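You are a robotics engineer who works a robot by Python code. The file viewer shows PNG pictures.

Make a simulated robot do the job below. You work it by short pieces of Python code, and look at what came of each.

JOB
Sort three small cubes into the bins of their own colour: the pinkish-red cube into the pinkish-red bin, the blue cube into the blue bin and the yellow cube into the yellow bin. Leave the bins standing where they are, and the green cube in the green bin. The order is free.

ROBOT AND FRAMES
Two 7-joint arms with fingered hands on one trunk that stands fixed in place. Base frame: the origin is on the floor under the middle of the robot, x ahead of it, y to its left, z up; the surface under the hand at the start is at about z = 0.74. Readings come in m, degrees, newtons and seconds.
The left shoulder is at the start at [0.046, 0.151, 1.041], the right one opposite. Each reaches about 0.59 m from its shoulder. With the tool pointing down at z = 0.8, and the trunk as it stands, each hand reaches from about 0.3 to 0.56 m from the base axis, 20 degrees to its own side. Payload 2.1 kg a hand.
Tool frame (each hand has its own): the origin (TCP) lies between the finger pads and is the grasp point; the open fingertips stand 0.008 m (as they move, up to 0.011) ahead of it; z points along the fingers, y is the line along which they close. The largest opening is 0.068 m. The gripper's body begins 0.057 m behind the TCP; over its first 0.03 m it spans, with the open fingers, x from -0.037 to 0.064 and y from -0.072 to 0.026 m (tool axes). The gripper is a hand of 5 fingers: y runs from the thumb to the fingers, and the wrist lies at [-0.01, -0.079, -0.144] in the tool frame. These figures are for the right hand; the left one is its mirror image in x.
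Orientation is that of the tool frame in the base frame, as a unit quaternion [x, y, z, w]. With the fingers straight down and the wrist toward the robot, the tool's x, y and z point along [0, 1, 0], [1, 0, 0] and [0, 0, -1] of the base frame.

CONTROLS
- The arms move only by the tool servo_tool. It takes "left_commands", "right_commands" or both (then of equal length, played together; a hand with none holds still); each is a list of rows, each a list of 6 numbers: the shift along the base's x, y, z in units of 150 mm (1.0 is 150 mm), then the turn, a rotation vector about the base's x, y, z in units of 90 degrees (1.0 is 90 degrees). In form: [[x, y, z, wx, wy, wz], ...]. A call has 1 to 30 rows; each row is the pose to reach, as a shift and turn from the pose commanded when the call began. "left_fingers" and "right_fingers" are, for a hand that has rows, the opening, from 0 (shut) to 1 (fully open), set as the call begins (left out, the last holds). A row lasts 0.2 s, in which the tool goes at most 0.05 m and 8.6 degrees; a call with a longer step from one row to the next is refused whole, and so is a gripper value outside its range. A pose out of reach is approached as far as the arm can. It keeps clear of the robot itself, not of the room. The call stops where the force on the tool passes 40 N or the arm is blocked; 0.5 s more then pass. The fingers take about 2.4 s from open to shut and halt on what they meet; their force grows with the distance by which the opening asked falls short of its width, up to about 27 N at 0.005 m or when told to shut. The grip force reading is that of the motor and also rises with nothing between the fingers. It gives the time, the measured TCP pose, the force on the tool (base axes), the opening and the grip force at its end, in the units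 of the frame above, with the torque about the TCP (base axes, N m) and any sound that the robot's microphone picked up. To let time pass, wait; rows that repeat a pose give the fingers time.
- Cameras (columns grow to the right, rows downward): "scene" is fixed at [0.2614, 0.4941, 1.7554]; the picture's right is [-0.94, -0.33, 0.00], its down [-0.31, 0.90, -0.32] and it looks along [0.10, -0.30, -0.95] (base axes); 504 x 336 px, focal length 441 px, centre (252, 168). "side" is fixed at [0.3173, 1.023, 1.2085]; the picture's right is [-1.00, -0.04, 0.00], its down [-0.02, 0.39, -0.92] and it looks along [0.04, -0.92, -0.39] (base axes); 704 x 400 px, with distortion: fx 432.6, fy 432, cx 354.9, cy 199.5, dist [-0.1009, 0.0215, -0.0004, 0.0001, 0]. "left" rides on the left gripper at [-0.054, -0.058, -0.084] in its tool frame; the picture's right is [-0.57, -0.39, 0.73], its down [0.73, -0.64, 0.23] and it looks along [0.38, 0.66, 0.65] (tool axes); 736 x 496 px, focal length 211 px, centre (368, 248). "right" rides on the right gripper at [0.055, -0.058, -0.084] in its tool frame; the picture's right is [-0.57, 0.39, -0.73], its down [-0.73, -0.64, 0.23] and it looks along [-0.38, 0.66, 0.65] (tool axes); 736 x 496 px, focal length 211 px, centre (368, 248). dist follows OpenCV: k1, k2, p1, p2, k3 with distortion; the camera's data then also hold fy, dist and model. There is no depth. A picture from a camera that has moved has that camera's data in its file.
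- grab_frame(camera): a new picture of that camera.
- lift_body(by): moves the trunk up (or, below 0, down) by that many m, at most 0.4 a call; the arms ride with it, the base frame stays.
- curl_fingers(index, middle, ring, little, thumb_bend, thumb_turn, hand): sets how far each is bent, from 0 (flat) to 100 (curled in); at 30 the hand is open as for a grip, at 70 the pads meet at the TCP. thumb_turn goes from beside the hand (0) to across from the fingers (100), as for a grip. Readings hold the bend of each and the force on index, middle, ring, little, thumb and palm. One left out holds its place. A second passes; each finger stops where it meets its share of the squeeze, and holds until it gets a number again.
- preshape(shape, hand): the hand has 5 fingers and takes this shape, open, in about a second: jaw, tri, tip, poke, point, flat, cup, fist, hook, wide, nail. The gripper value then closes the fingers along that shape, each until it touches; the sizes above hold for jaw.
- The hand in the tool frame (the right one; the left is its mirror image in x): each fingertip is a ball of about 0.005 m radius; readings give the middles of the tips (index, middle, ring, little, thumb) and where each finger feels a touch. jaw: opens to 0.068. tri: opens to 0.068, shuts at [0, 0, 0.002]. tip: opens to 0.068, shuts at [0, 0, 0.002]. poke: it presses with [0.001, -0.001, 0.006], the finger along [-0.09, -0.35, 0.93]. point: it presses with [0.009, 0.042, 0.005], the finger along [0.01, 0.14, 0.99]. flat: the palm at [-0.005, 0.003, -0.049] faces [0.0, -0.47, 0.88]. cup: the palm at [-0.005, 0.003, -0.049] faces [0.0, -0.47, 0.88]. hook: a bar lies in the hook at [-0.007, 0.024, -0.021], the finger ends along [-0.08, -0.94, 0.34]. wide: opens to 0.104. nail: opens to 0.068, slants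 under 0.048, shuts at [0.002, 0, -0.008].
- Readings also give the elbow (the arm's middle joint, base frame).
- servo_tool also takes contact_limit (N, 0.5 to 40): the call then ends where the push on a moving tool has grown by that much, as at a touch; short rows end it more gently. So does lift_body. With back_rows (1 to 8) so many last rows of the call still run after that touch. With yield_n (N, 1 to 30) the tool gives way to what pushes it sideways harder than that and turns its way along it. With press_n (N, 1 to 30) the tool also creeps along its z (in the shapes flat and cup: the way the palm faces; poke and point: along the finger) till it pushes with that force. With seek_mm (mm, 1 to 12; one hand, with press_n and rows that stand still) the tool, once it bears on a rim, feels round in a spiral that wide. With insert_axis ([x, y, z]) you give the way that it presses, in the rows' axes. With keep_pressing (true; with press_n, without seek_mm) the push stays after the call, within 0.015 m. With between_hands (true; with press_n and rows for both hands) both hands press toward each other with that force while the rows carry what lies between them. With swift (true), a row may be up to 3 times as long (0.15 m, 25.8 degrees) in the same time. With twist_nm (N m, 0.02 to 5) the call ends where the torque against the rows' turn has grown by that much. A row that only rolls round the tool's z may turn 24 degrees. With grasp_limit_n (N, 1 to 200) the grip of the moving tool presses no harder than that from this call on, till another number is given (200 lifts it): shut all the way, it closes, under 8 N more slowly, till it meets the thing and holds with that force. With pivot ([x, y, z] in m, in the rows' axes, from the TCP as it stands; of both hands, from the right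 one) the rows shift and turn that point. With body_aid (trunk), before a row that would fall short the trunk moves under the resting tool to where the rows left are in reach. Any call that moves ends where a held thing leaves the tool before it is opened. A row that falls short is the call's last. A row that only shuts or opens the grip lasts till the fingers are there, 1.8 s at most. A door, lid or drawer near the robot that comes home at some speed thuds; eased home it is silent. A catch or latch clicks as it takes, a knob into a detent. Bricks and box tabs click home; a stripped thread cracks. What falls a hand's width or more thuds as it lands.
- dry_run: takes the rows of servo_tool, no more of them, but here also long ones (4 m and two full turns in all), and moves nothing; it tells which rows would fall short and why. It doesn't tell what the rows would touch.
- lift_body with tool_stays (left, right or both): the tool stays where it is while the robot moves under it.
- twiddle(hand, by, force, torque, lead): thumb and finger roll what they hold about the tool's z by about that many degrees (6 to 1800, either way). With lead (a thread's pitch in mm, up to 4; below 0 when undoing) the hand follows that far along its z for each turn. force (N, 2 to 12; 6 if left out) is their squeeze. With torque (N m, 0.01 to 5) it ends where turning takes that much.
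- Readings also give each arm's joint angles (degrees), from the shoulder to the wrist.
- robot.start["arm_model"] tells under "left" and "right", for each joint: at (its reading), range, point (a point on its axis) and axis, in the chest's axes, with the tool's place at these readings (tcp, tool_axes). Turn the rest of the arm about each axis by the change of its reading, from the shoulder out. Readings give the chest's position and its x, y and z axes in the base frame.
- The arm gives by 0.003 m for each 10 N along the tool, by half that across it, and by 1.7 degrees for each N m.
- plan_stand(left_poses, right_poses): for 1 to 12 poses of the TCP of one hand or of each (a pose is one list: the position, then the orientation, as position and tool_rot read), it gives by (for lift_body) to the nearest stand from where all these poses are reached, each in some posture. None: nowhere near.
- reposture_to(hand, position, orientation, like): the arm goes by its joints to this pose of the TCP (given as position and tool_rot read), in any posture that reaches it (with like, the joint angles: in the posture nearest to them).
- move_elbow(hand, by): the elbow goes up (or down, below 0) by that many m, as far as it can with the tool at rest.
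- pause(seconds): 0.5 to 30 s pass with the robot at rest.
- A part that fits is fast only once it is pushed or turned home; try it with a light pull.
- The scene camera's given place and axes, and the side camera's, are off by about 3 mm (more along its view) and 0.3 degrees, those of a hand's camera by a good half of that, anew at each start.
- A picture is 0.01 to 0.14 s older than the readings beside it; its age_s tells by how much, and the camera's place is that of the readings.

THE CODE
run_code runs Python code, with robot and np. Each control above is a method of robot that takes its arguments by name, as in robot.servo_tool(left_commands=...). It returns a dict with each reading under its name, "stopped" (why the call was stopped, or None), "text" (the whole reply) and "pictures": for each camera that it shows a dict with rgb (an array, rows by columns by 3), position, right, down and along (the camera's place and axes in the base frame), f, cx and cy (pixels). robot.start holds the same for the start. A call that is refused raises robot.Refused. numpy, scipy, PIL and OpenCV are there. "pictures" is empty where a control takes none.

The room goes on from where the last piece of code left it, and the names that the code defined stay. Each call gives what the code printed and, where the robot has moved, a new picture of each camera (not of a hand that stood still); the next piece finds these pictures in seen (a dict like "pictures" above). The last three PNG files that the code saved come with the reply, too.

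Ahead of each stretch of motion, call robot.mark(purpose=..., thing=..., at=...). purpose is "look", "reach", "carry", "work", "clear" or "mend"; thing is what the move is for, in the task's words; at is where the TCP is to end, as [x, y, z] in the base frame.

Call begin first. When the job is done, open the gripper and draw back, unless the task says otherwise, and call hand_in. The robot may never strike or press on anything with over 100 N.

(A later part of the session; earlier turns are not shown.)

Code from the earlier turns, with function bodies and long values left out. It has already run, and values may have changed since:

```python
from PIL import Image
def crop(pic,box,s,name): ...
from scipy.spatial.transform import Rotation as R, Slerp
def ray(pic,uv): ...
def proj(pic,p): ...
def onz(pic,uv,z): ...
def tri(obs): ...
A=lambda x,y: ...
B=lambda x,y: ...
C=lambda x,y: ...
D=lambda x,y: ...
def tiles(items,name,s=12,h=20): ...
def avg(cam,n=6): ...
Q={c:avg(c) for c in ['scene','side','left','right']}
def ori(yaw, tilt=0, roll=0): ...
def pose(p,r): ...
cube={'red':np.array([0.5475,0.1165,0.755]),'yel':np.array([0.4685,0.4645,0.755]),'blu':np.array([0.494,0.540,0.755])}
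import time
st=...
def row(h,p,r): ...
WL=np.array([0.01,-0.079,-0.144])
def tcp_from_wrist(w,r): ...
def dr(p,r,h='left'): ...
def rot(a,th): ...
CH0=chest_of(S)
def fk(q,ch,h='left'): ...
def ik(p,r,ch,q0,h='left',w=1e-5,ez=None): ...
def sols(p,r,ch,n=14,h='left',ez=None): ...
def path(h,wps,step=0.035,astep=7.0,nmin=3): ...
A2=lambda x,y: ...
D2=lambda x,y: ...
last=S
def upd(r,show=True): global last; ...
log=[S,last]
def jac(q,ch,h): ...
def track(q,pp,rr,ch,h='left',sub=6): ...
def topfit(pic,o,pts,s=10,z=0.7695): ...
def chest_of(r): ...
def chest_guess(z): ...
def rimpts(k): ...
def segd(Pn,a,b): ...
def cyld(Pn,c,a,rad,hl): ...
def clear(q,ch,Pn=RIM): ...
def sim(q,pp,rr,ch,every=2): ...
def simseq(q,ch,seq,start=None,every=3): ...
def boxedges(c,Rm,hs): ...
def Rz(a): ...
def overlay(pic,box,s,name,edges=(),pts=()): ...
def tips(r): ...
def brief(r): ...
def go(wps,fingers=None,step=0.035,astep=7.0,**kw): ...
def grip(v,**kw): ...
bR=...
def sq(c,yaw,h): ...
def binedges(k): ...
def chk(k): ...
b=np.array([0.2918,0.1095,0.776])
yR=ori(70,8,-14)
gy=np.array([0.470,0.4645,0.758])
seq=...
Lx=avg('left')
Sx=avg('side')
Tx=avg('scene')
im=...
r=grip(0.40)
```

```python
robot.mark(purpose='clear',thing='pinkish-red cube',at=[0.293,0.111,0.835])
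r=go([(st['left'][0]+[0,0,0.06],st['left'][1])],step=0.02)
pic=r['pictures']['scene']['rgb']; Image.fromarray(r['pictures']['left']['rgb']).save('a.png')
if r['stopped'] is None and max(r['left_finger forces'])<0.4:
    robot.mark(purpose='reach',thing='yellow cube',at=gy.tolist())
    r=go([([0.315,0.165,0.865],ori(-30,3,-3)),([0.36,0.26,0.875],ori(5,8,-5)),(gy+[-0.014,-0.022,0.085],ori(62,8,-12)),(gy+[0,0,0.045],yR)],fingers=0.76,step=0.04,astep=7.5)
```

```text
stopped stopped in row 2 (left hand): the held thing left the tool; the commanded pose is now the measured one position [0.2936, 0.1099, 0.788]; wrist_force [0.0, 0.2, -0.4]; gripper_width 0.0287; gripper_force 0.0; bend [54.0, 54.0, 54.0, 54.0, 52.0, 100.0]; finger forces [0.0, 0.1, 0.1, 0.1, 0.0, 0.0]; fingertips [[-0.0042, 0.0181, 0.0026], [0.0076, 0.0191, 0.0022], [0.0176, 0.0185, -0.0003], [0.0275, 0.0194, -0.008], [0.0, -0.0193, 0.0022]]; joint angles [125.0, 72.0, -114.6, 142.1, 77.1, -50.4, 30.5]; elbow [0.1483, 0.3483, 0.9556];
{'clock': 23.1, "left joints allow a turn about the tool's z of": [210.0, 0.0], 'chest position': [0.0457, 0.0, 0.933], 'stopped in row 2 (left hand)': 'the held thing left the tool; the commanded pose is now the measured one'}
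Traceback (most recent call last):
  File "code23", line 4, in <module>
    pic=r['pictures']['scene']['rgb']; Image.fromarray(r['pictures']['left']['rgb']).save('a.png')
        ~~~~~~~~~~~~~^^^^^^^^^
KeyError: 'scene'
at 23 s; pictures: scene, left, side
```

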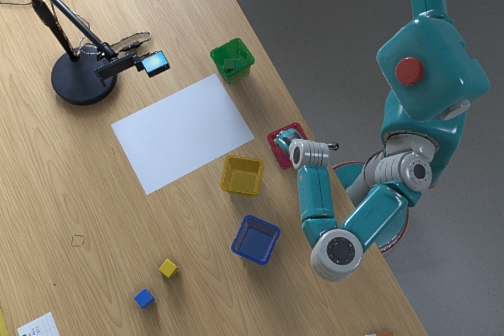

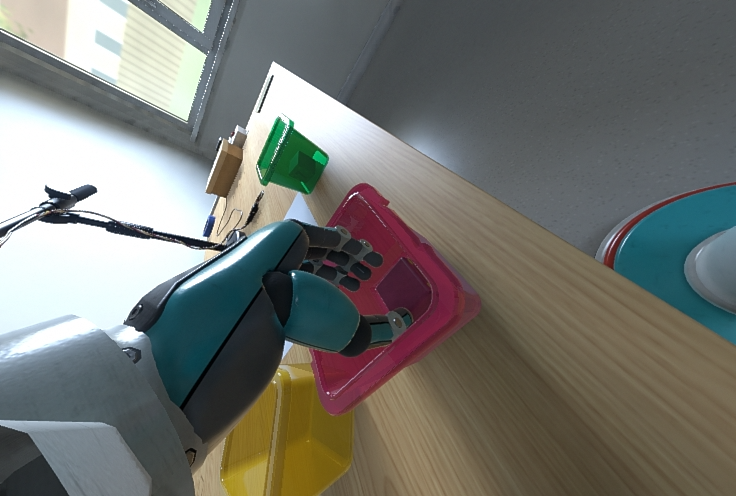

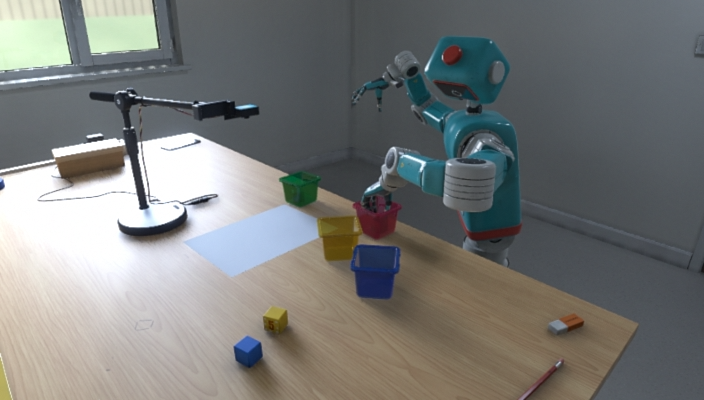

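```python
robot.mark(purpose='reach',thing='yellow cube',at=gy.tolist())
r=go([(st['left'][0]+[0,0,0.05],st['left'][1]),([0.36,0.26,0.875],ori(5,8,-5)),(gy+[-0.025,-0.04,0.095],ori(60,8,-12)),(gy+[-0.002,-0.003,0.062],yR)],step=0.04,astep=7.5)
```

```text
stopped None position [0.4694, 0.4628, 0.8194]; wrist_force [-0.7, 0.0, 0.4]; gripper_width 0.0286; gripper_force 0.1; bend [54.0, 54.0, 54.0, 54.0, 52.0, 100.0]; finger forces [0.0, 0.0, 0.0, 0.0, 0.0, 0.0]; fingertips [[-0.0042, 0.0181, 0.0026], [0.0076, 0.0191, 0.0022], [0.0176, 0.0185, -0.0003], [0.0276, 0.0201, -0.0085], [0.0, -0.0193, 0.0022]]; joint angles [111.8, 57.5, -107.8, 47.9, 61.9, -57.6, 77.6]; elbow [0.197, 0.3242, 0.9507];
{'clock': 27.1, "left joints allow a turn about the tool's z of": [40.0, -20.0], 'chest position': [0.0453, -0.0011, 0.934]}
at 27 s; pictures: scene, left, side
```

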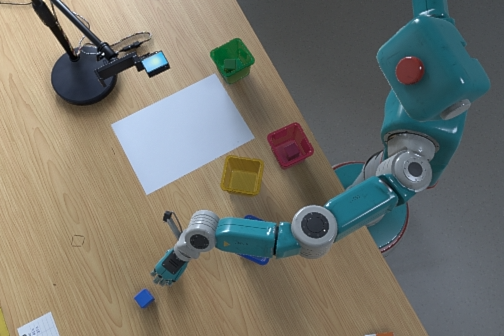

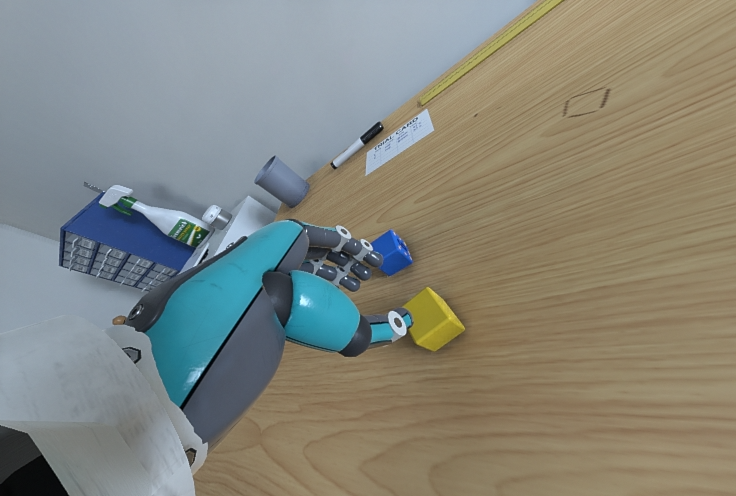

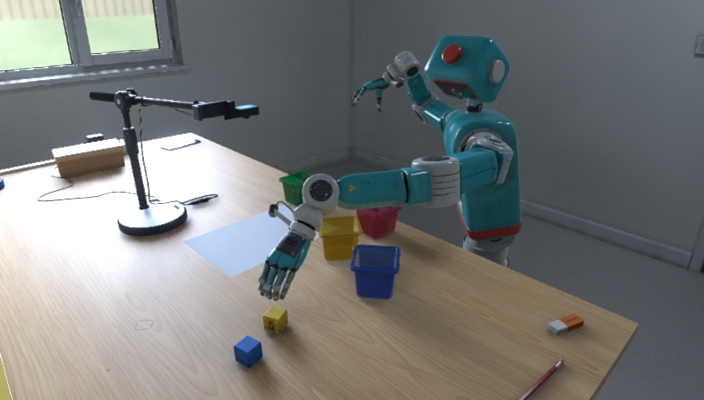

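```python
L3=avg('left')
overlay(L3,(270,170,510,410),4,'a.png',boxedges(cube['yel'],Rz(72.5),0.014)+boxedges(cube['blu'],Rz(60.5),0.014),tips(last))
```

```text
at 27 s; pictures: a.png
```

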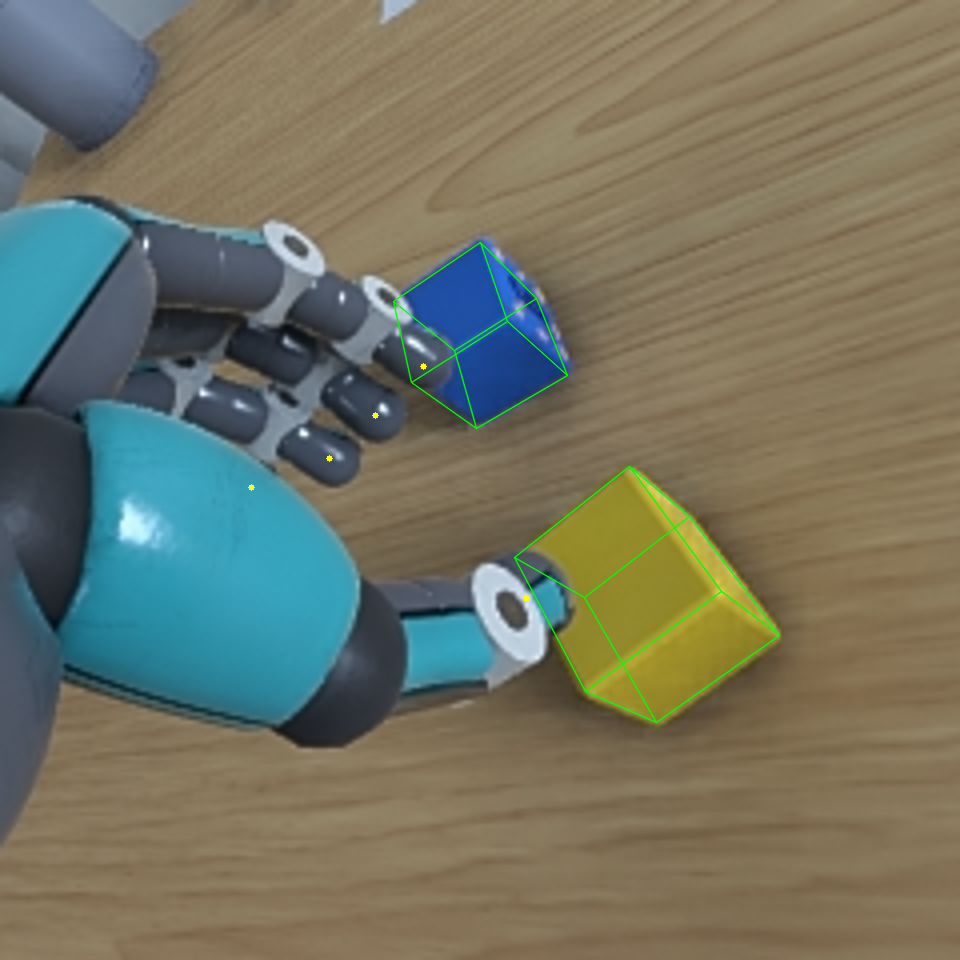

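```python
yR=ori(71,8,-14)
r=go([(gy,yR)],fingers=0.76,step=0.012)
if r['stopped'] is None and max(r['left_finger forces'])<0.5:
    r=grip(0.3,grasp_limit_n=10); print(r.get('left_touch'))
    if r['left_gripper_width']>0.022 and r['left_finger forces'][4]>2:
        bR=ori(10,3,-4); b=np.array([0.382,0.219,0.787])-bR.apply([0.008,0.002,-0.012])*[1,1,0]
        robot.mark(purpose='carry',thing='yellow cube',at=b.round(3).tolist())
        r=go([(gy+[-0.004,-0.008,0.055],yR),([0.425,0.34,0.86],ori(40,6,-9)),(b+[0,0,0.052],bR)])
```

```text
stopped None position [0.4682, 0.4621, 0.7591]; wrist_force [-0.6, -0.4, -1.0]; gripper_width 0.0504; gripper_force 0.1; bend [40.0, 40.0, 39.0, 41.0, 40.0, 99.0]; finger forces [0.1, 0.0, 0.1, 0.0, 0.0, 0.1]; fingertips [[-0.0039, 0.0306, 0.0022], [0.008, 0.0305, 0.0025], [0.0186, 0.0317, -0.0005], [0.0283, 0.0303, -0.0093], [0.0001, -0.0309, 0.0021]]; joint angles [100.7, 55.9, -107.4, 45.2, 59.8, -49.3, 85.0]; elbow [0.2003, 0.3179, 0.922];
{'clock': 29.6, "left joints allow a turn about the tool's z of": [30.0, -10.0], 'chest position': [0.0453, -0.0011, 0.9339]}
stopped None position [0.468, 0.4622, 0.7591]; wrist_force [-0.4, 0.6, -0.1]; gripper_width 0.0248; gripper_force 7.3; bend [55.0, 55.0, 57.0, 61.0, 54.0, 100.0]; finger forces [3.5, 1.5, 1.7, 0.0, 6.5, 0.1]; fingertips [[-0.0039, 0.0174, 0.0026], [0.0074, 0.0174, 0.0033], [0.0172, 0.0162, -0.0007], [0.0281, 0.0131, -0.0082], [-0.0019, -0.0194, 0.0019]]; joint angles [100.6, 55.9, -107.4, 45.1, 59.9, -49.3, 84.8]; elbow [0.2003, 0.3179, 0.922];
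{'clock': 30.9, "left joints allow a turn about the tool's z of": [30.0, -10.0], 'chest position': [0.0453, -0.0011, 0.934]}
[[-0.0034, 0.0149, 0.0021], [0.0075, 0.0141, 0.0015], [0.0157, 0.0138, 0.0008], None, [0.0003, -0.0158, 0.0017]]
stopped None position [0.383, 0.2104, 0.8374]; wrist_force [0.1, 0.6, 0.3]; gripper_width 0.0249; gripper_force 9.8; bend [55.0, 55.0, 58.0, 62.0, 53.0, 100.0]; finger forces [5.1, 3.1, 1.7, 0.0, 8.8, 0.0]; fingertips [[-0.0039, 0.0174, 0.0026], [0.0066, 0.0184, 0.0014], [0.0182, 0.0148, -0.0002], [0.0281, 0.0131, -0.0082], [-0.0003, -0.0183, 0.0013]]; joint angles [124.5, 73.5, -104.3, 124.5, 65.4, -71.2, 66.9]; elbow [0.1394, 0.3514, 0.96];
{'clock': 34.3, "left joints allow a turn about the tool's z of": [200.0, -130.0], 'chest position': [0.0448, -0.0015, 0.9344]}
at 34 s; pictures: scene, left, side
```

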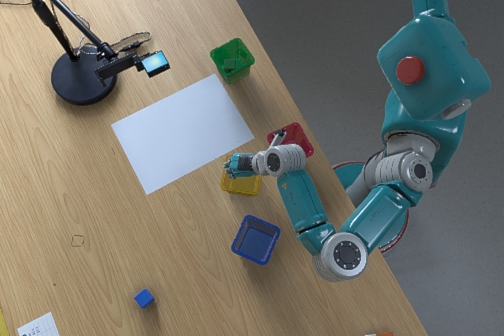

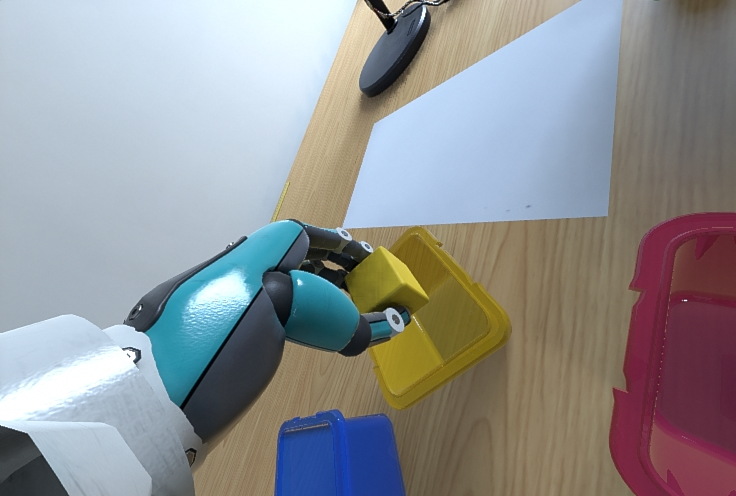

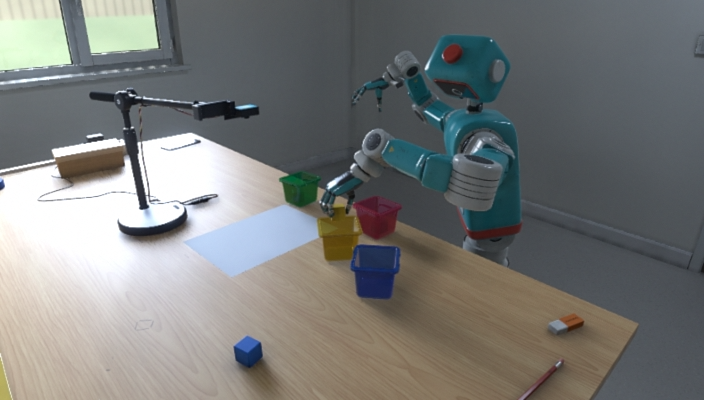

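```python
chk('yel')
```

```text
at 34 s; pictures: a.png, b.png
```

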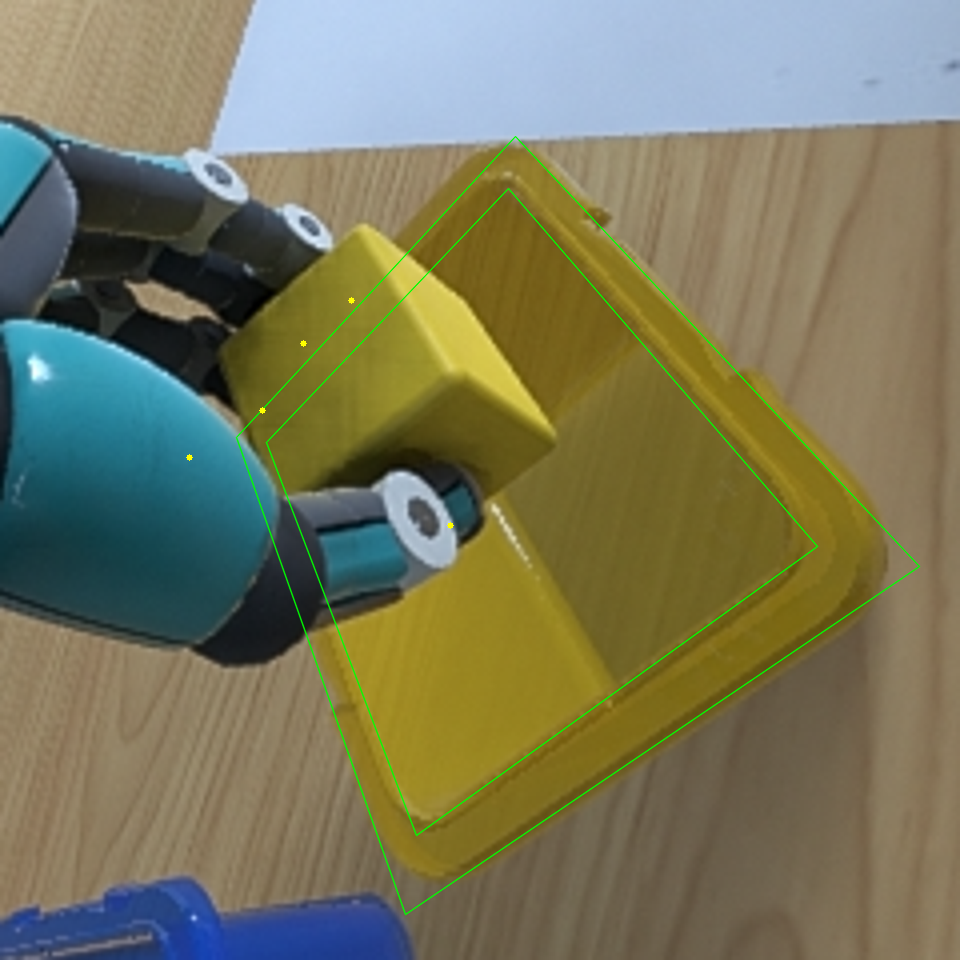

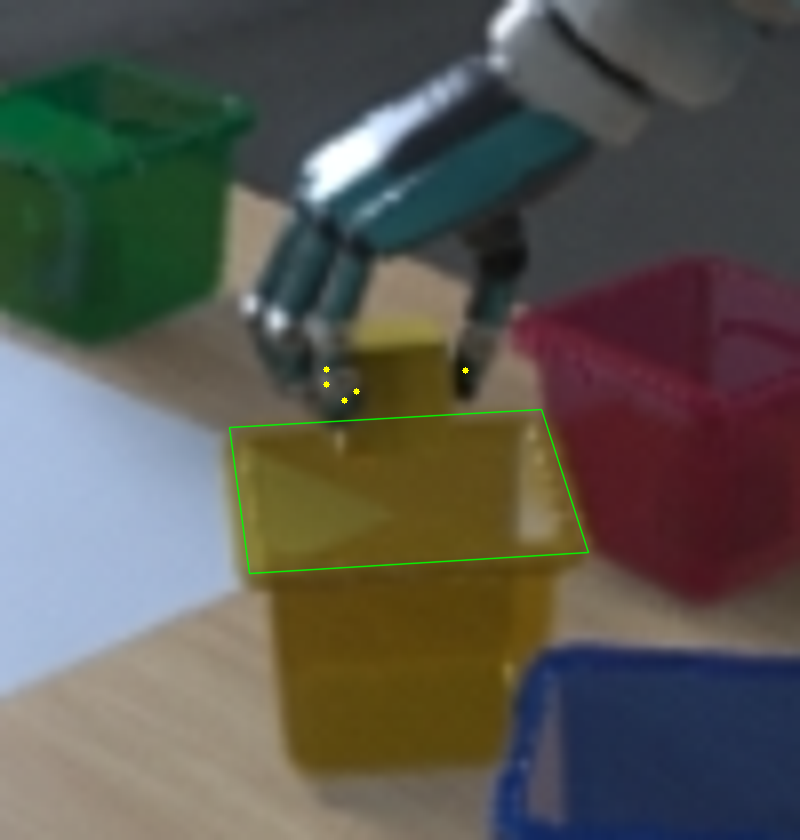

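```python
b=np.array([0.380,0.210,0.788])
r=go([(b,bR)],step=0.016)
if r['stopped'] is None:
    robot.mark(purpose='clear',thing='yellow cube',at=[0.38,0.21,0.84])
    r=grip(0.50); print(r.get('left_touch'))
def ik_err(p,rr_):
    w=p+rr_.apply(WL); return np.linalg.norm(w-[0.064,0.151,0.932])
for r_ in log[2:]:
    print(r_['left_joint angles'][3],round(ik_err(np.array(r_['left_position']),R.from_quat(r_['left_tool_rot'])),4),round(np.linalg.norm(np.subtract(*fk(r_['left_joint angles'],CH0)[2][[5,1]])),4))
cube['blu']=np.array([0.4955,0.540,0.755])
for yaw in [43]:
  u=Rz(yaw)@[1,0,0]
  for tipv in [[0.002,0.039,0.0025],[0.002,0.050,-0.001]]:
    for t in [20,25,30]:
      for ahead in [0.003,0.008]:
        dR=ori(yaw,t,-2); tp=np.r_[cube['blu'][:2],0.772]+u*ahead-dR.apply(tipv)
        rows,pp,rr=path('left',[(st['left'][0]+[0,0,0.05],st['left'][1]),([0.43,0.38,0.86],ori(30,t*.7)),(tp+[-0.003,-0.003,0.04],dR),(tp,dR)])
        print(tipv[1],t,ahead,tp.round(3),round(ik_err(tp,dR),4),robot.dry_run(left_commands=rows)['text'].split('\n')[0][:130])
```

```text
stopped None position [0.379, 0.2117, 0.7891]; wrist_force [0.4, -0.2, -0.2]; gripper_width 0.0249; gripper_force 10.3; bend [55.0, 55.0, 58.0, 62.0, 53.0, 100.0]; finger forces [5.1, 3.2, 1.7, 0.1, 9.0, 0.1]; fingertips [[-0.0039, 0.0174, 0.0026], [0.0066, 0.0184, 0.0014], [0.0182, 0.0148, -0.0002], [0.0281, 0.0131, -0.0082], [-0.0003, -0.0183, 0.0013]]; joint angles [116.1, 75.2, -107.9, 126.8, 54.9, -65.1, 72.2]; elbow [0.1368, 0.3554, 0.9435];
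{'clock': 35.8, "left joints allow a turn about the tool's z of": [210.0, -120.0], 'chest position': [0.0457, -0.0006, 0.9351]}
stopped None position [0.3788, 0.2119, 0.7888]; wrist_force [0.2, -0.6, 0.8]; gripper_width 0.0331; gripper_force 0.1; bend [50.0, 50.0, 50.0, 50.0, 51.0, 100.0]; finger forces [0.0, 0.0, 0.1, 0.0, 0.2, 0.0]; fingertips [[-0.004, 0.0233, 0.0033], [0.0076, 0.0225, 0.0013], [0.0192, 0.0221, -0.0001], [0.0278, 0.0228, -0.008], [0.0006, -0.0217, 0.0016]]; joint angles [116.0, 75.3, -107.9, 126.8, 54.8, -65.1, 72.2]; elbow [0.1368, 0.3554, 0.9435];
{'clock': 36.9, "left joints allow a turn about the tool's z of": [210.0, -120.0], 'chest position': [0.0457, -0.0006, 0.9351]}
None
90.6 0.3342 0.3317
42.4 0.4122 0.4099
140.5 0.1919 0.1904
142.1 0.1869 0.1851
142.1 0.1871 0.1851
47.9 0.4071 0.4044
45.2 0.4084 0.4072
124.5 0.2421 0.2409
126.8 0.2358 0.2339
0.039 20 0.003 [0.472 0.515 0.761] 0.4276 left hand would fall short: row 12, 13 (row 12: the arm is stretched; short by 0.008 m and 0.0 degrees; the last pose is in reach 
0.039 20 0.008 [0.476 0.518 0.761] 0.4325 left hand would fall short: row 12, 13, 14 (row 12: the arm is stretched; short by 0.005 m and 1.0 degrees; the last pose is in re
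0.039 25 0.003 [0.473 0.515 0.758] 0.4222 every row is in reach
0.039 25 0.008 [0.476 0.519 0.758] 0.4271 left hand would fall short: row 13, 14 (row 13: the arm is stretched; short by 0.003 m and 0.0 degrees; the last pose is in reach 
0.039 30 0.003 [0.474 0.516 0.755] 0.4188 every row is in reach
0.039 30 0.008 [0.478 0.52  0.755] 0.4236 every row is in reach
0.05 20 0.003 [0.465 0.508 0.754] 0.4196 every row is in reach
0.05 20 0.008 [0.469 0.512 0.754] 0.4246 every row is in reach
0.05 25 0.003 [0.467 0.509 0.75 ] 0.4154 every row is in reach
0.05 25 0.008 [0.47  0.513 0.75 ] 0.4203 every row is in reach
0.05 30 0.003 [0.468 0.511 0.746] 0.4132 every row is in reach
0.05 30 0.008 [0.472 0.514 0.746] 0.418 every row is in reach
at 37 s; pictures: scene, left, side
```

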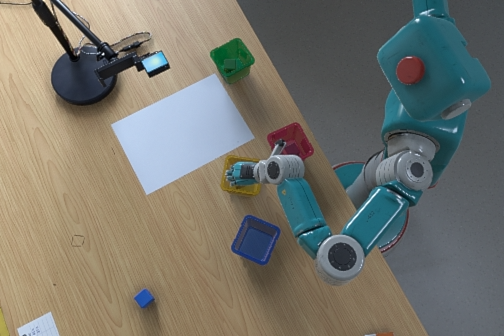

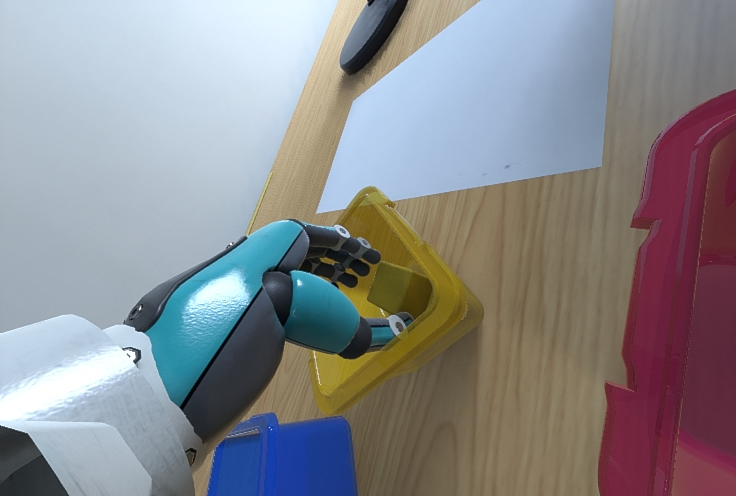

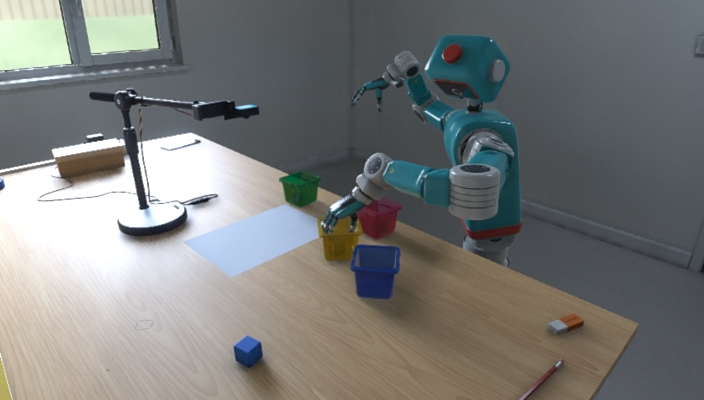

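```python
u=Rz(43)@[1,0,0]; tipv=np.array([0.002,0.052,-0.002])
f0=np.r_[cube['blu'][:2],0.773]+u*0.005; f1=f0-u*0.06
dR=ori(43,22,-2); dR1=ori(45,10,-2)
tp=f0-dR.apply(tipv); tp1=f1-dR1.apply(tipv)
gb=np.r_[(cube['blu']-u*0.06)[:2],0.758]; bR2=ori(60,11,-14)
print(ik_err(tp,dR),ik_err(gb,bR2),gb)
seq=[[(st['left'][0]+[0,0,0.05],st['left'][1]),([0.42,0.36,0.86],ori(28,14,-3)),(tp+[-0.008,-0.008,0.05],dR)],[(tp,dR)],[(tp1,dR1)],[(gb+[0,0,0.03],bR2),(gb,bR2)]]
simseq(last['left_joint angles'],chest_of(last),seq,every=1)
```

```text
0.4183223467542459 0.41221436131840444 [0.4516 0.4991 0.758 ]
[0.379 0.212 0.812] [ 120.   75. -105.  126.   61.  -68.   69.] el [0.138 0.356 0.953] err 0.000 up 0.149 el 0.130 fore 0.112 wr 0.071 cam 0.071 head 0.239
[0.379 0.212 0.839] [ 124.   75. -103.  125.   66.  -73.   66.] el [0.139 0.355 0.961] err 0.000 up 0.155 el 0.139 fore 0.131 wr 0.098 cam 0.098 head 0.229
[0.383 0.226 0.848] [ 125.   76. -102.  125.   64.  -74.   68.] el [0.135 0.356 0.96 ] err 0.000 up 0.158 el 0.142 fore 0.134 wr 0.104 cam 0.104 head 0.224
[0.392 0.259 0.854] [ 125.   79. -102.  120.   62.  -73.   65.] el [0.125 0.36  0.957] err 0.000 up 0.161 el 0.144 fore 0.133 wr 0.107 cam 0.106 head 0.219
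[0.404 0.301 0.858] [ 125.   81. -103.  113.   60.  -70.   60.] el [0.116 0.363 0.952] err 0.000 up 0.164 el 0.146 fore 0.130 wr 0.109 cam 0.108 head 0.220
[0.415 0.342 0.86 ] [ 124.   82. -103.  105.   58.  -65.   56.] el [0.114 0.364 0.95 ] err 0.000 up 0.165 el 0.146 fore 0.128 wr 0.108 cam 0.106 head 0.228
[0.424 0.375 0.859] [ 123.   82. -104.   97.   57.  -61.   54.] el [0.116 0.363 0.95 ] err 0.000 up 0.163 el 0.144 fore 0.124 wr 0.105 cam 0.106 head 0.238
[0.433 0.406 0.853] [ 122.   80. -105.   89.   55.  -56.   53.] el [0.121 0.362 0.949] err 0.000 up 0.159 el 0.139 fore 0.117 wr 0.097 cam 0.101 head 0.249
[0.441 0.437 0.841] [ 119.   78. -106.   80.   54.  -50.   54.] el [0.129 0.359 0.948] err 0.000 up 0.152 el 0.132 fore 0.106 wr 0.085 cam 0.092 head 0.264
[0.449 0.467 0.824] [ 114.   74. -108.   69.   53.  -42.   55.] el [0.143 0.355 0.945] err 0.000 up 0.140 el 0.120 fore 0.089 wr 0.075 cam 0.082 head 0.283
[0.455 0.489 0.81 ] [ 110.   70. -109.   59.   55.  -36.   55.] el [0.158 0.348 0.941] err 0.000 up 0.127 el 0.107 fore 0.075 wr 0.071 cam 0.075 head 0.300
[0.458 0.501 0.802] [ 107.   67. -110.   52.   57.  -32.   55.] el [0.168 0.343 0.937] err 0.000 up 0.117 el 0.097 fore 0.068 wr 0.069 cam 0.075 head 0.307
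--
[0.461 0.503 0.788] [ 104.   65. -110.   48.   58.  -28.   55.] el [0.175 0.339 0.931] err 0.000 up 0.109 el 0.089 fore 0.056 wr 0.059 cam 0.070 head 0.314
[0.465 0.507 0.762] [  97.   60. -110.   38.   64.  -22.   53.] el [0.19  0.328 0.916] err 0.000 up 0.088 el 0.069 fore 0.035 wr 0.041 cam 0.066 head 0.327
[0.466 0.509 0.752] [  94.   57. -109.   32.   70.  -19.   48.] el [0.197 0.322 0.908] err 0.000 up 0.076 el 0.058 fore 0.027 wr 0.034 cam 0.067 head 0.333
--
[0.454 0.497 0.755] [  99.   65. -111.   48.   59.  -27.   59.] el [0.176 0.338 0.921] err 0.000 up 0.100 el 0.082 fore 0.031 wr 0.035 cam 0.056 head 0.329
[0.43  0.474 0.76 ] [ 105.   73. -111.   65.   57.  -39.   60.] el [0.149 0.352 0.932] err 0.000 up 0.126 el 0.108 fore 0.042 wr 0.033 cam 0.043 head 0.320
[0.421 0.465 0.762] [ 107.   75. -111.   70.   57.  -44.   60.] el [0.141 0.356 0.934] err 0.000 up 0.134 el 0.115 fore 0.047 wr 0.031 cam 0.040 head 0.316
--
[0.431 0.476 0.774] [ 108.   72. -109.   63.   62.  -43.   58.] el [0.152 0.351 0.936] err 0.000 up 0.128 el 0.108 fore 0.060 wr 0.048 cam 0.057 head 0.311
[0.445 0.491 0.786] [ 106.   66. -108.   50.   68.  -42.   56.] el [0.171 0.341 0.937] err 0.000 up 0.116 el 0.095 fore 0.072 wr 0.066 cam 0.081 head 0.304
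[0.451 0.499 0.788] [ 105.   63. -107.   43.   70.  -40.   60.] el [0.182 0.335 0.935] err 0.000 up 0.108 el 0.088 fore 0.073 wr 0.071 cam 0.093 head 0.301
[0.452 0.499 0.776] [ 102.   63. -107.   43.   69.  -38.   64.] el [0.183 0.334 0.93 ] err 0.000 up 0.103 el 0.083 fore 0.061 wr 0.061 cam 0.089 head 0.306
[0.452 0.499 0.758] [  99.   61. -108.   41.   70.  -35.   65.] el [0.187 0.331 0.921] err 0.000 up 0.094 el 0.074 fore 0.045 wr 0.048 cam 0.081 head 0.316
--
at 37 s; pictures: none, as the robot has not moved
```

```python
robot.mark(purpose='reach',thing='blue cube',at=tp.round(3).tolist())
r=go(seq[0],step=0.04)
if r['stopped'] is None:
    r=upd(robot.curl_fingers(hand='left',index=17,middle=17,ring=17,little=17,thumb_bend=45,thumb_turn=25),False); brief(r); print(tips(r))
```

```text
stopped None position [0.4592, 0.4993, 0.8023]; wrist_force [0.2, -0.3, 0.3]; gripper_width 0.0337; gripper_force 0.1; bend [50.0, 50.0, 50.0, 50.0, 50.0, 100.0]; finger forces [0.0, 0.0, 0.0, 0.0, 0.0, 0.0]; fingertips [[-0.004, 0.0233, 0.0033], [0.0076, 0.0225, 0.0013], [0.0192, 0.0221, -0.0001], [0.0278, 0.0228, -0.008], [0.0006, -0.0217, 0.0016]]; joint angles [103.3, 67.3, -104.2, 52.0, 54.6, -32.7, 55.1]; elbow [0.1689, 0.3437, 0.9329];
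{'clock': 40.4, "left joints allow a turn about the tool's z of": [10.0, -40.0], 'chest position': [0.0447, 0.0002, 0.9381]}
stopped None position [0.459, 0.4995, 0.8023]; wrist_force [0.2, -0.1, -0.9]; gripper_width 0.0621; gripper_force 0.0; bend [20.0, 21.0, 21.0, 20.0, 48.0, 85.0]; finger forces [0.0, 0.0, 0.1, 0.0, 0.0, 0.1]; fingertips [[-0.0045, 0.0478, -0.0031], [0.0078, 0.0492, 0.0001], [0.0189, 0.0483, -0.0041], [0.0318, 0.0431, -0.0157], [-0.0191, -0.0285, 0.0001]]; joint angles [103.3, 67.3, -104.2, 52.0, 54.6, -32.7, 55.0]; elbow [0.1689, 0.3437, 0.9329];
{'clock': 41.7, 'chest position': [0.0447, 0.0002, 0.9381]}
[[0.493  0.5263 0.8232]
 [0.4865 0.5369 0.8203]
 [0.4771 0.5435 0.8234]
 [0.4614 0.5469 0.8317]
 [0.4531 0.4672 0.7923]]
at 42 s; pictures: scene, left, side
```

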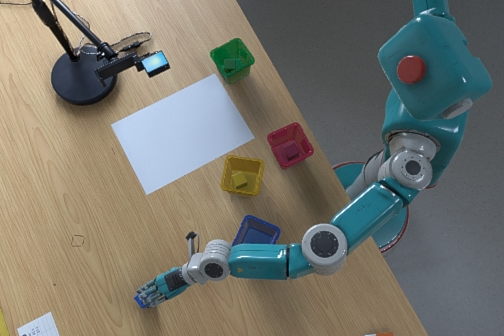

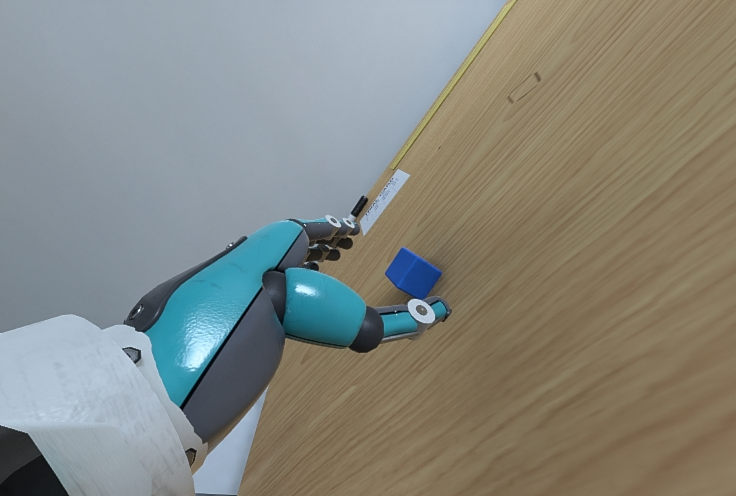

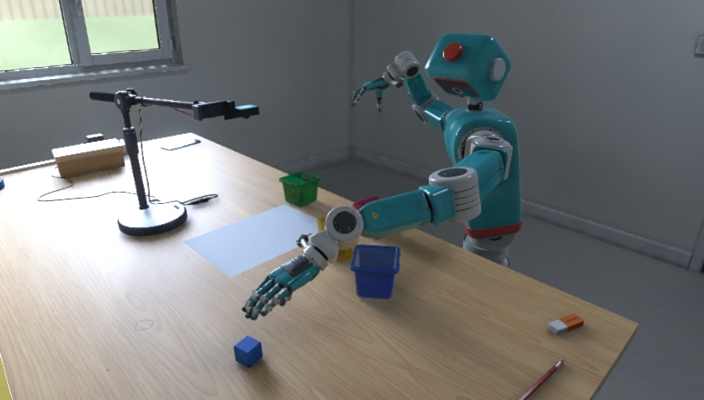

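```python
time.sleep(2)
r=robot.grab_frame(camera='left'); print(r['text'])
Image.fromarray(r['pictures']['left']['rgb']).save('a.png')
crop(robot.grab_frame(camera='side')['pictures']['side'],(220,200,420,380),5,'b.png')
```

```text
taken
at 42 s; pictures: a.png, b.png
```

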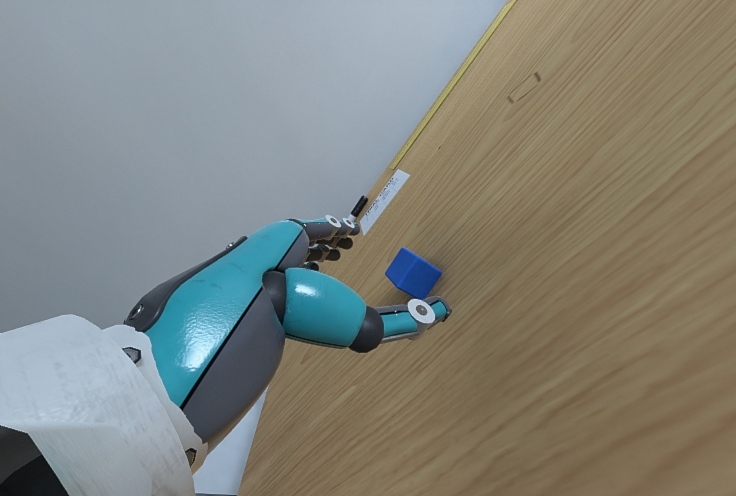

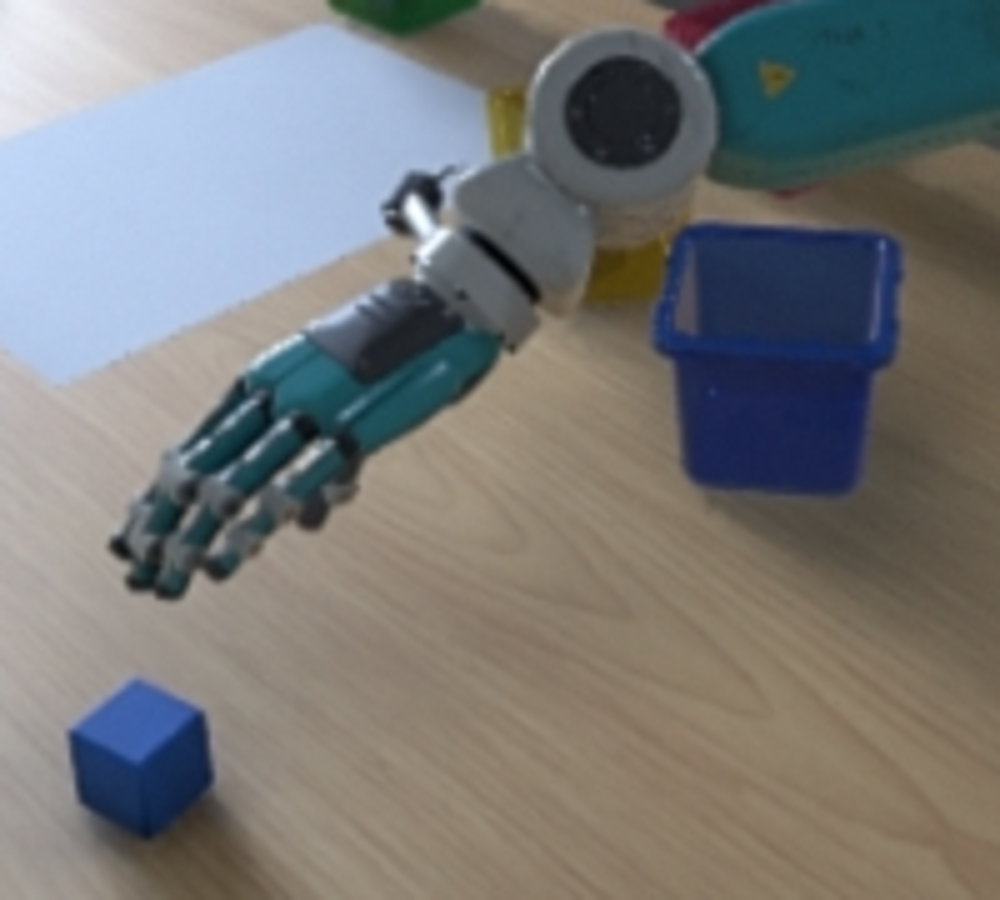

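```python
r=upd(robot.curl_fingers(hand='left',middle=13,thumb_bend=82),False); brief(r); print(tips(r))
```

```text
stopped None position [0.459, 0.4996, 0.8023]; wrist_force [-0.3, 0.0, 0.0]; gripper_width 0.0386; gripper_force 0.1; bend [17.0, 13.0, 18.0, 15.0, 82.0, 38.0]; finger forces [0.1, 0.0, 0.0, 0.0, 0.0, 0.0]; fingertips [[-0.005, 0.0504, -0.0038], [0.0078, 0.0586, -0.0036], [0.0187, 0.0507, -0.0051], [0.0316, 0.0438, -0.0172], [-0.033, 0.0052, -0.008]]; joint angles [103.3, 67.3, -104.2, 52.0, 54.6, -32.7, 55.0]; elbow [0.1689, 0.3437, 0.9329];
{'clock': 43.1, 'chest position': [0.0447, 0.0002, 0.9381]}
[[0.4949 0.5276 0.8248]
 [0.4917 0.5422 0.8272]
 [0.4785 0.5448 0.8252]
 [0.4615 0.5469 0.8334]
 [0.4826 0.4771 0.8129]]
at 43 s; pictures: scene, left, side
```

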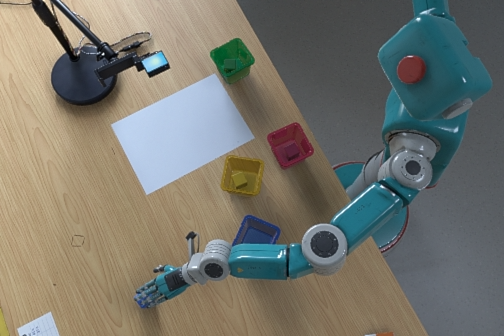

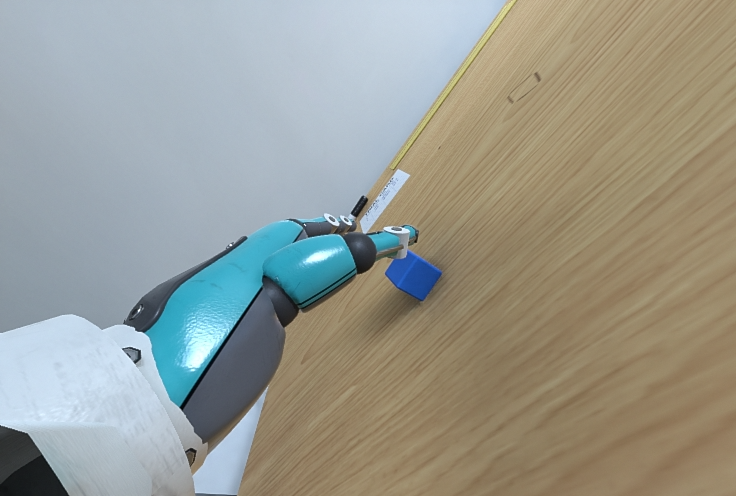

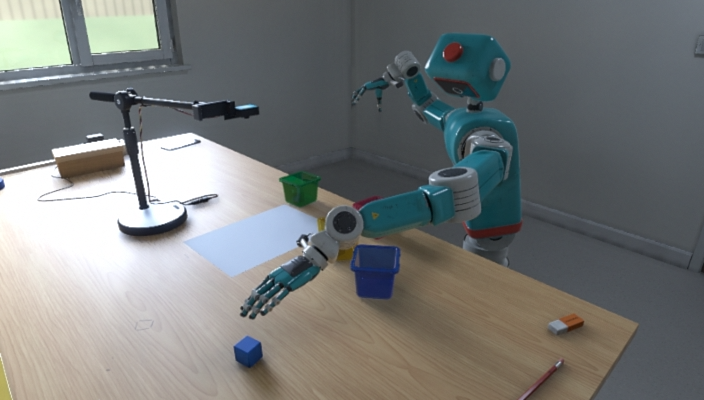

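```python
L4=avg('left')
overlay(L4,(300,190,470,360),6,'a.png',boxedges(cube['blu'],Rz(60.5),0.014),tips(last))
```

```text
at 43 s; pictures: a.png
```

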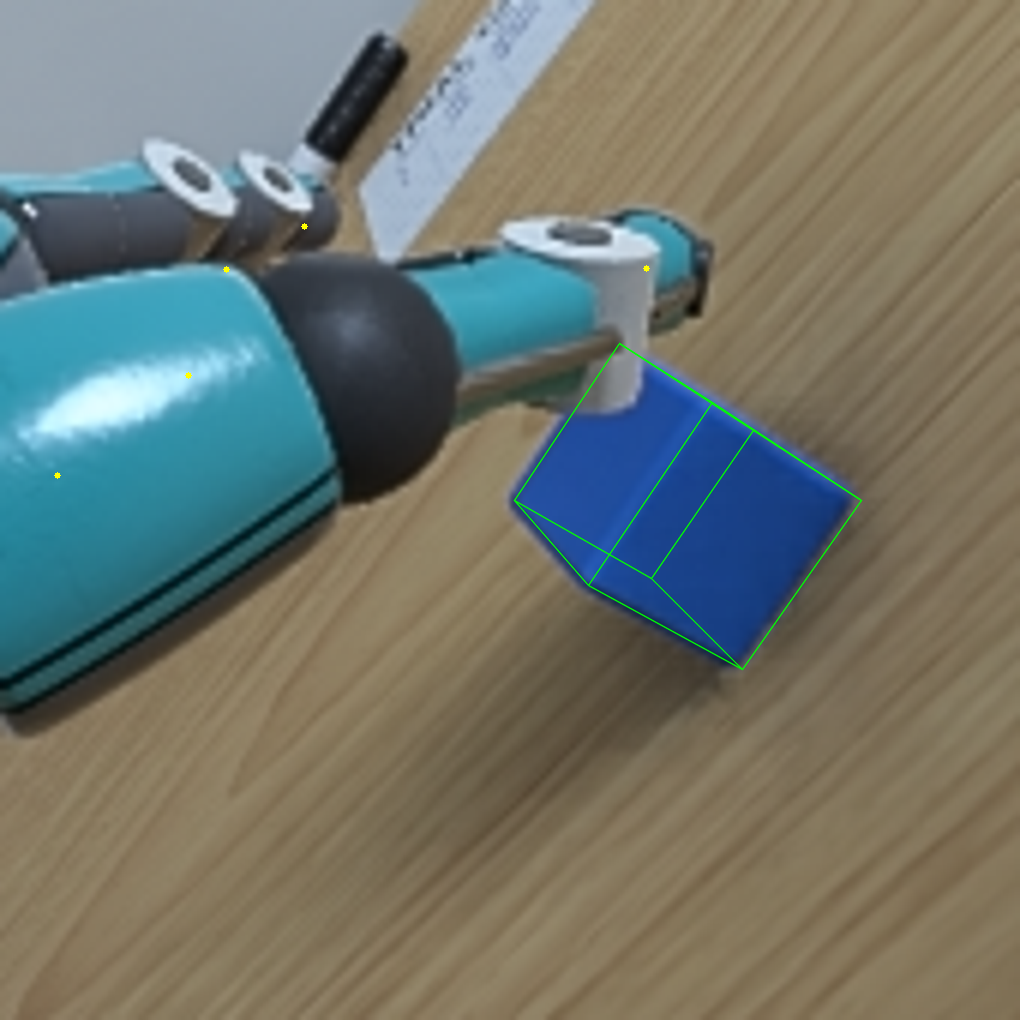

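```python
tipv=np.array([0.0068,0.0505,-0.0045]); dR=ori(45,24,-2)
f0=np.array([0.498,0.5445,0.771]); tp=f0-dR.apply(tipv); print(tp,ik_err(tp,dR))
wps=[(tp+[0,0,0.018],dR),(tp,dR)]
simseq(last['left_joint angles'],chest_of(last),[wps],every=2)
print((tp+dR.apply(np.array(last['left_fingertips']))))
robot.mark(purpose='reach',thing='blue cube',at=tp.round(3).tolist())
r=go(wps,step=0.006,contact_limit=2.5); print(tips(r),r.get('left_touch'))
```

```text
[0.4721 0.5078 0.7466] 0.41970916482629217
[0.467 0.505 0.787] [  99.   62. -105.   43.   57.  -28.   55.] el [0.183 0.333 0.927] err 0.000 up 0.101 el 0.081 fore 0.054 wr 0.058 cam 0.075 head 0.309
[0.472 0.508 0.747] [  89.   54. -104.   28.   59.  -19.   58.] el [0.204 0.313 0.901] err 0.000 up 0.066 el 0.048 fore 0.015 wr 0.023 cam 0.073 head 0.331
--
[[0.5065 0.5363 0.7707]
 [0.5027 0.5508 0.7734]
 [0.4895 0.5529 0.7712]
 [0.4723 0.5543 0.779 ]
 [0.4962 0.4857 0.7572]]
stopped stopped in row 11 (left hand): the force on the tool changed by as much as was asked; the commanded pose now lies on the row's line, as far along as the tool got position [0.4739, 0.5088, 0.7495]; wrist_force [0.7, 0.2, 4.7]; gripper_width 0.0428; gripper_force 1.9; bend [16.0, 13.0, 17.0, 15.0, 89.0, 26.0]; finger forces [2.5, 0.1, 2.0, 0.0, 0.1, 0.0]; fingertips [[-0.0061, 0.0498, -0.0034], [0.0076, 0.057, -0.0031], [0.0207, 0.0513, -0.004], [0.0316, 0.0438, -0.0172], [-0.0453, 0.012, -0.0228]]; joint angles [87.9, 52.3, -102.0, 24.4, 63.2, -18.2, 51.8]; elbow [0.2106, 0.3084, 0.8992];
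{'clock': 46.5, "left joints allow a turn about the tool's z of": [0.0, -10.0], 'chest position': [0.0437, -0.001, 0.9385], 'stopped in row 11 (left hand)': "the force on the tool changed by as much as was asked; the commanded pose now lies on the row's line, as far along as the tool got"}
[[0.5088 0.5361 0.7733]
 [0.5038 0.5506 0.7755]
 [0.4907 0.5559 0.7735]
 [0.4741 0.5552 0.7821]
 [0.5063 0.4784 0.7767]] [[-0.0053, 0.0484, -0.0012], None, [0.0201, 0.0505, -0.002], None, None]
at 46 s; pictures: scene, left, side
```

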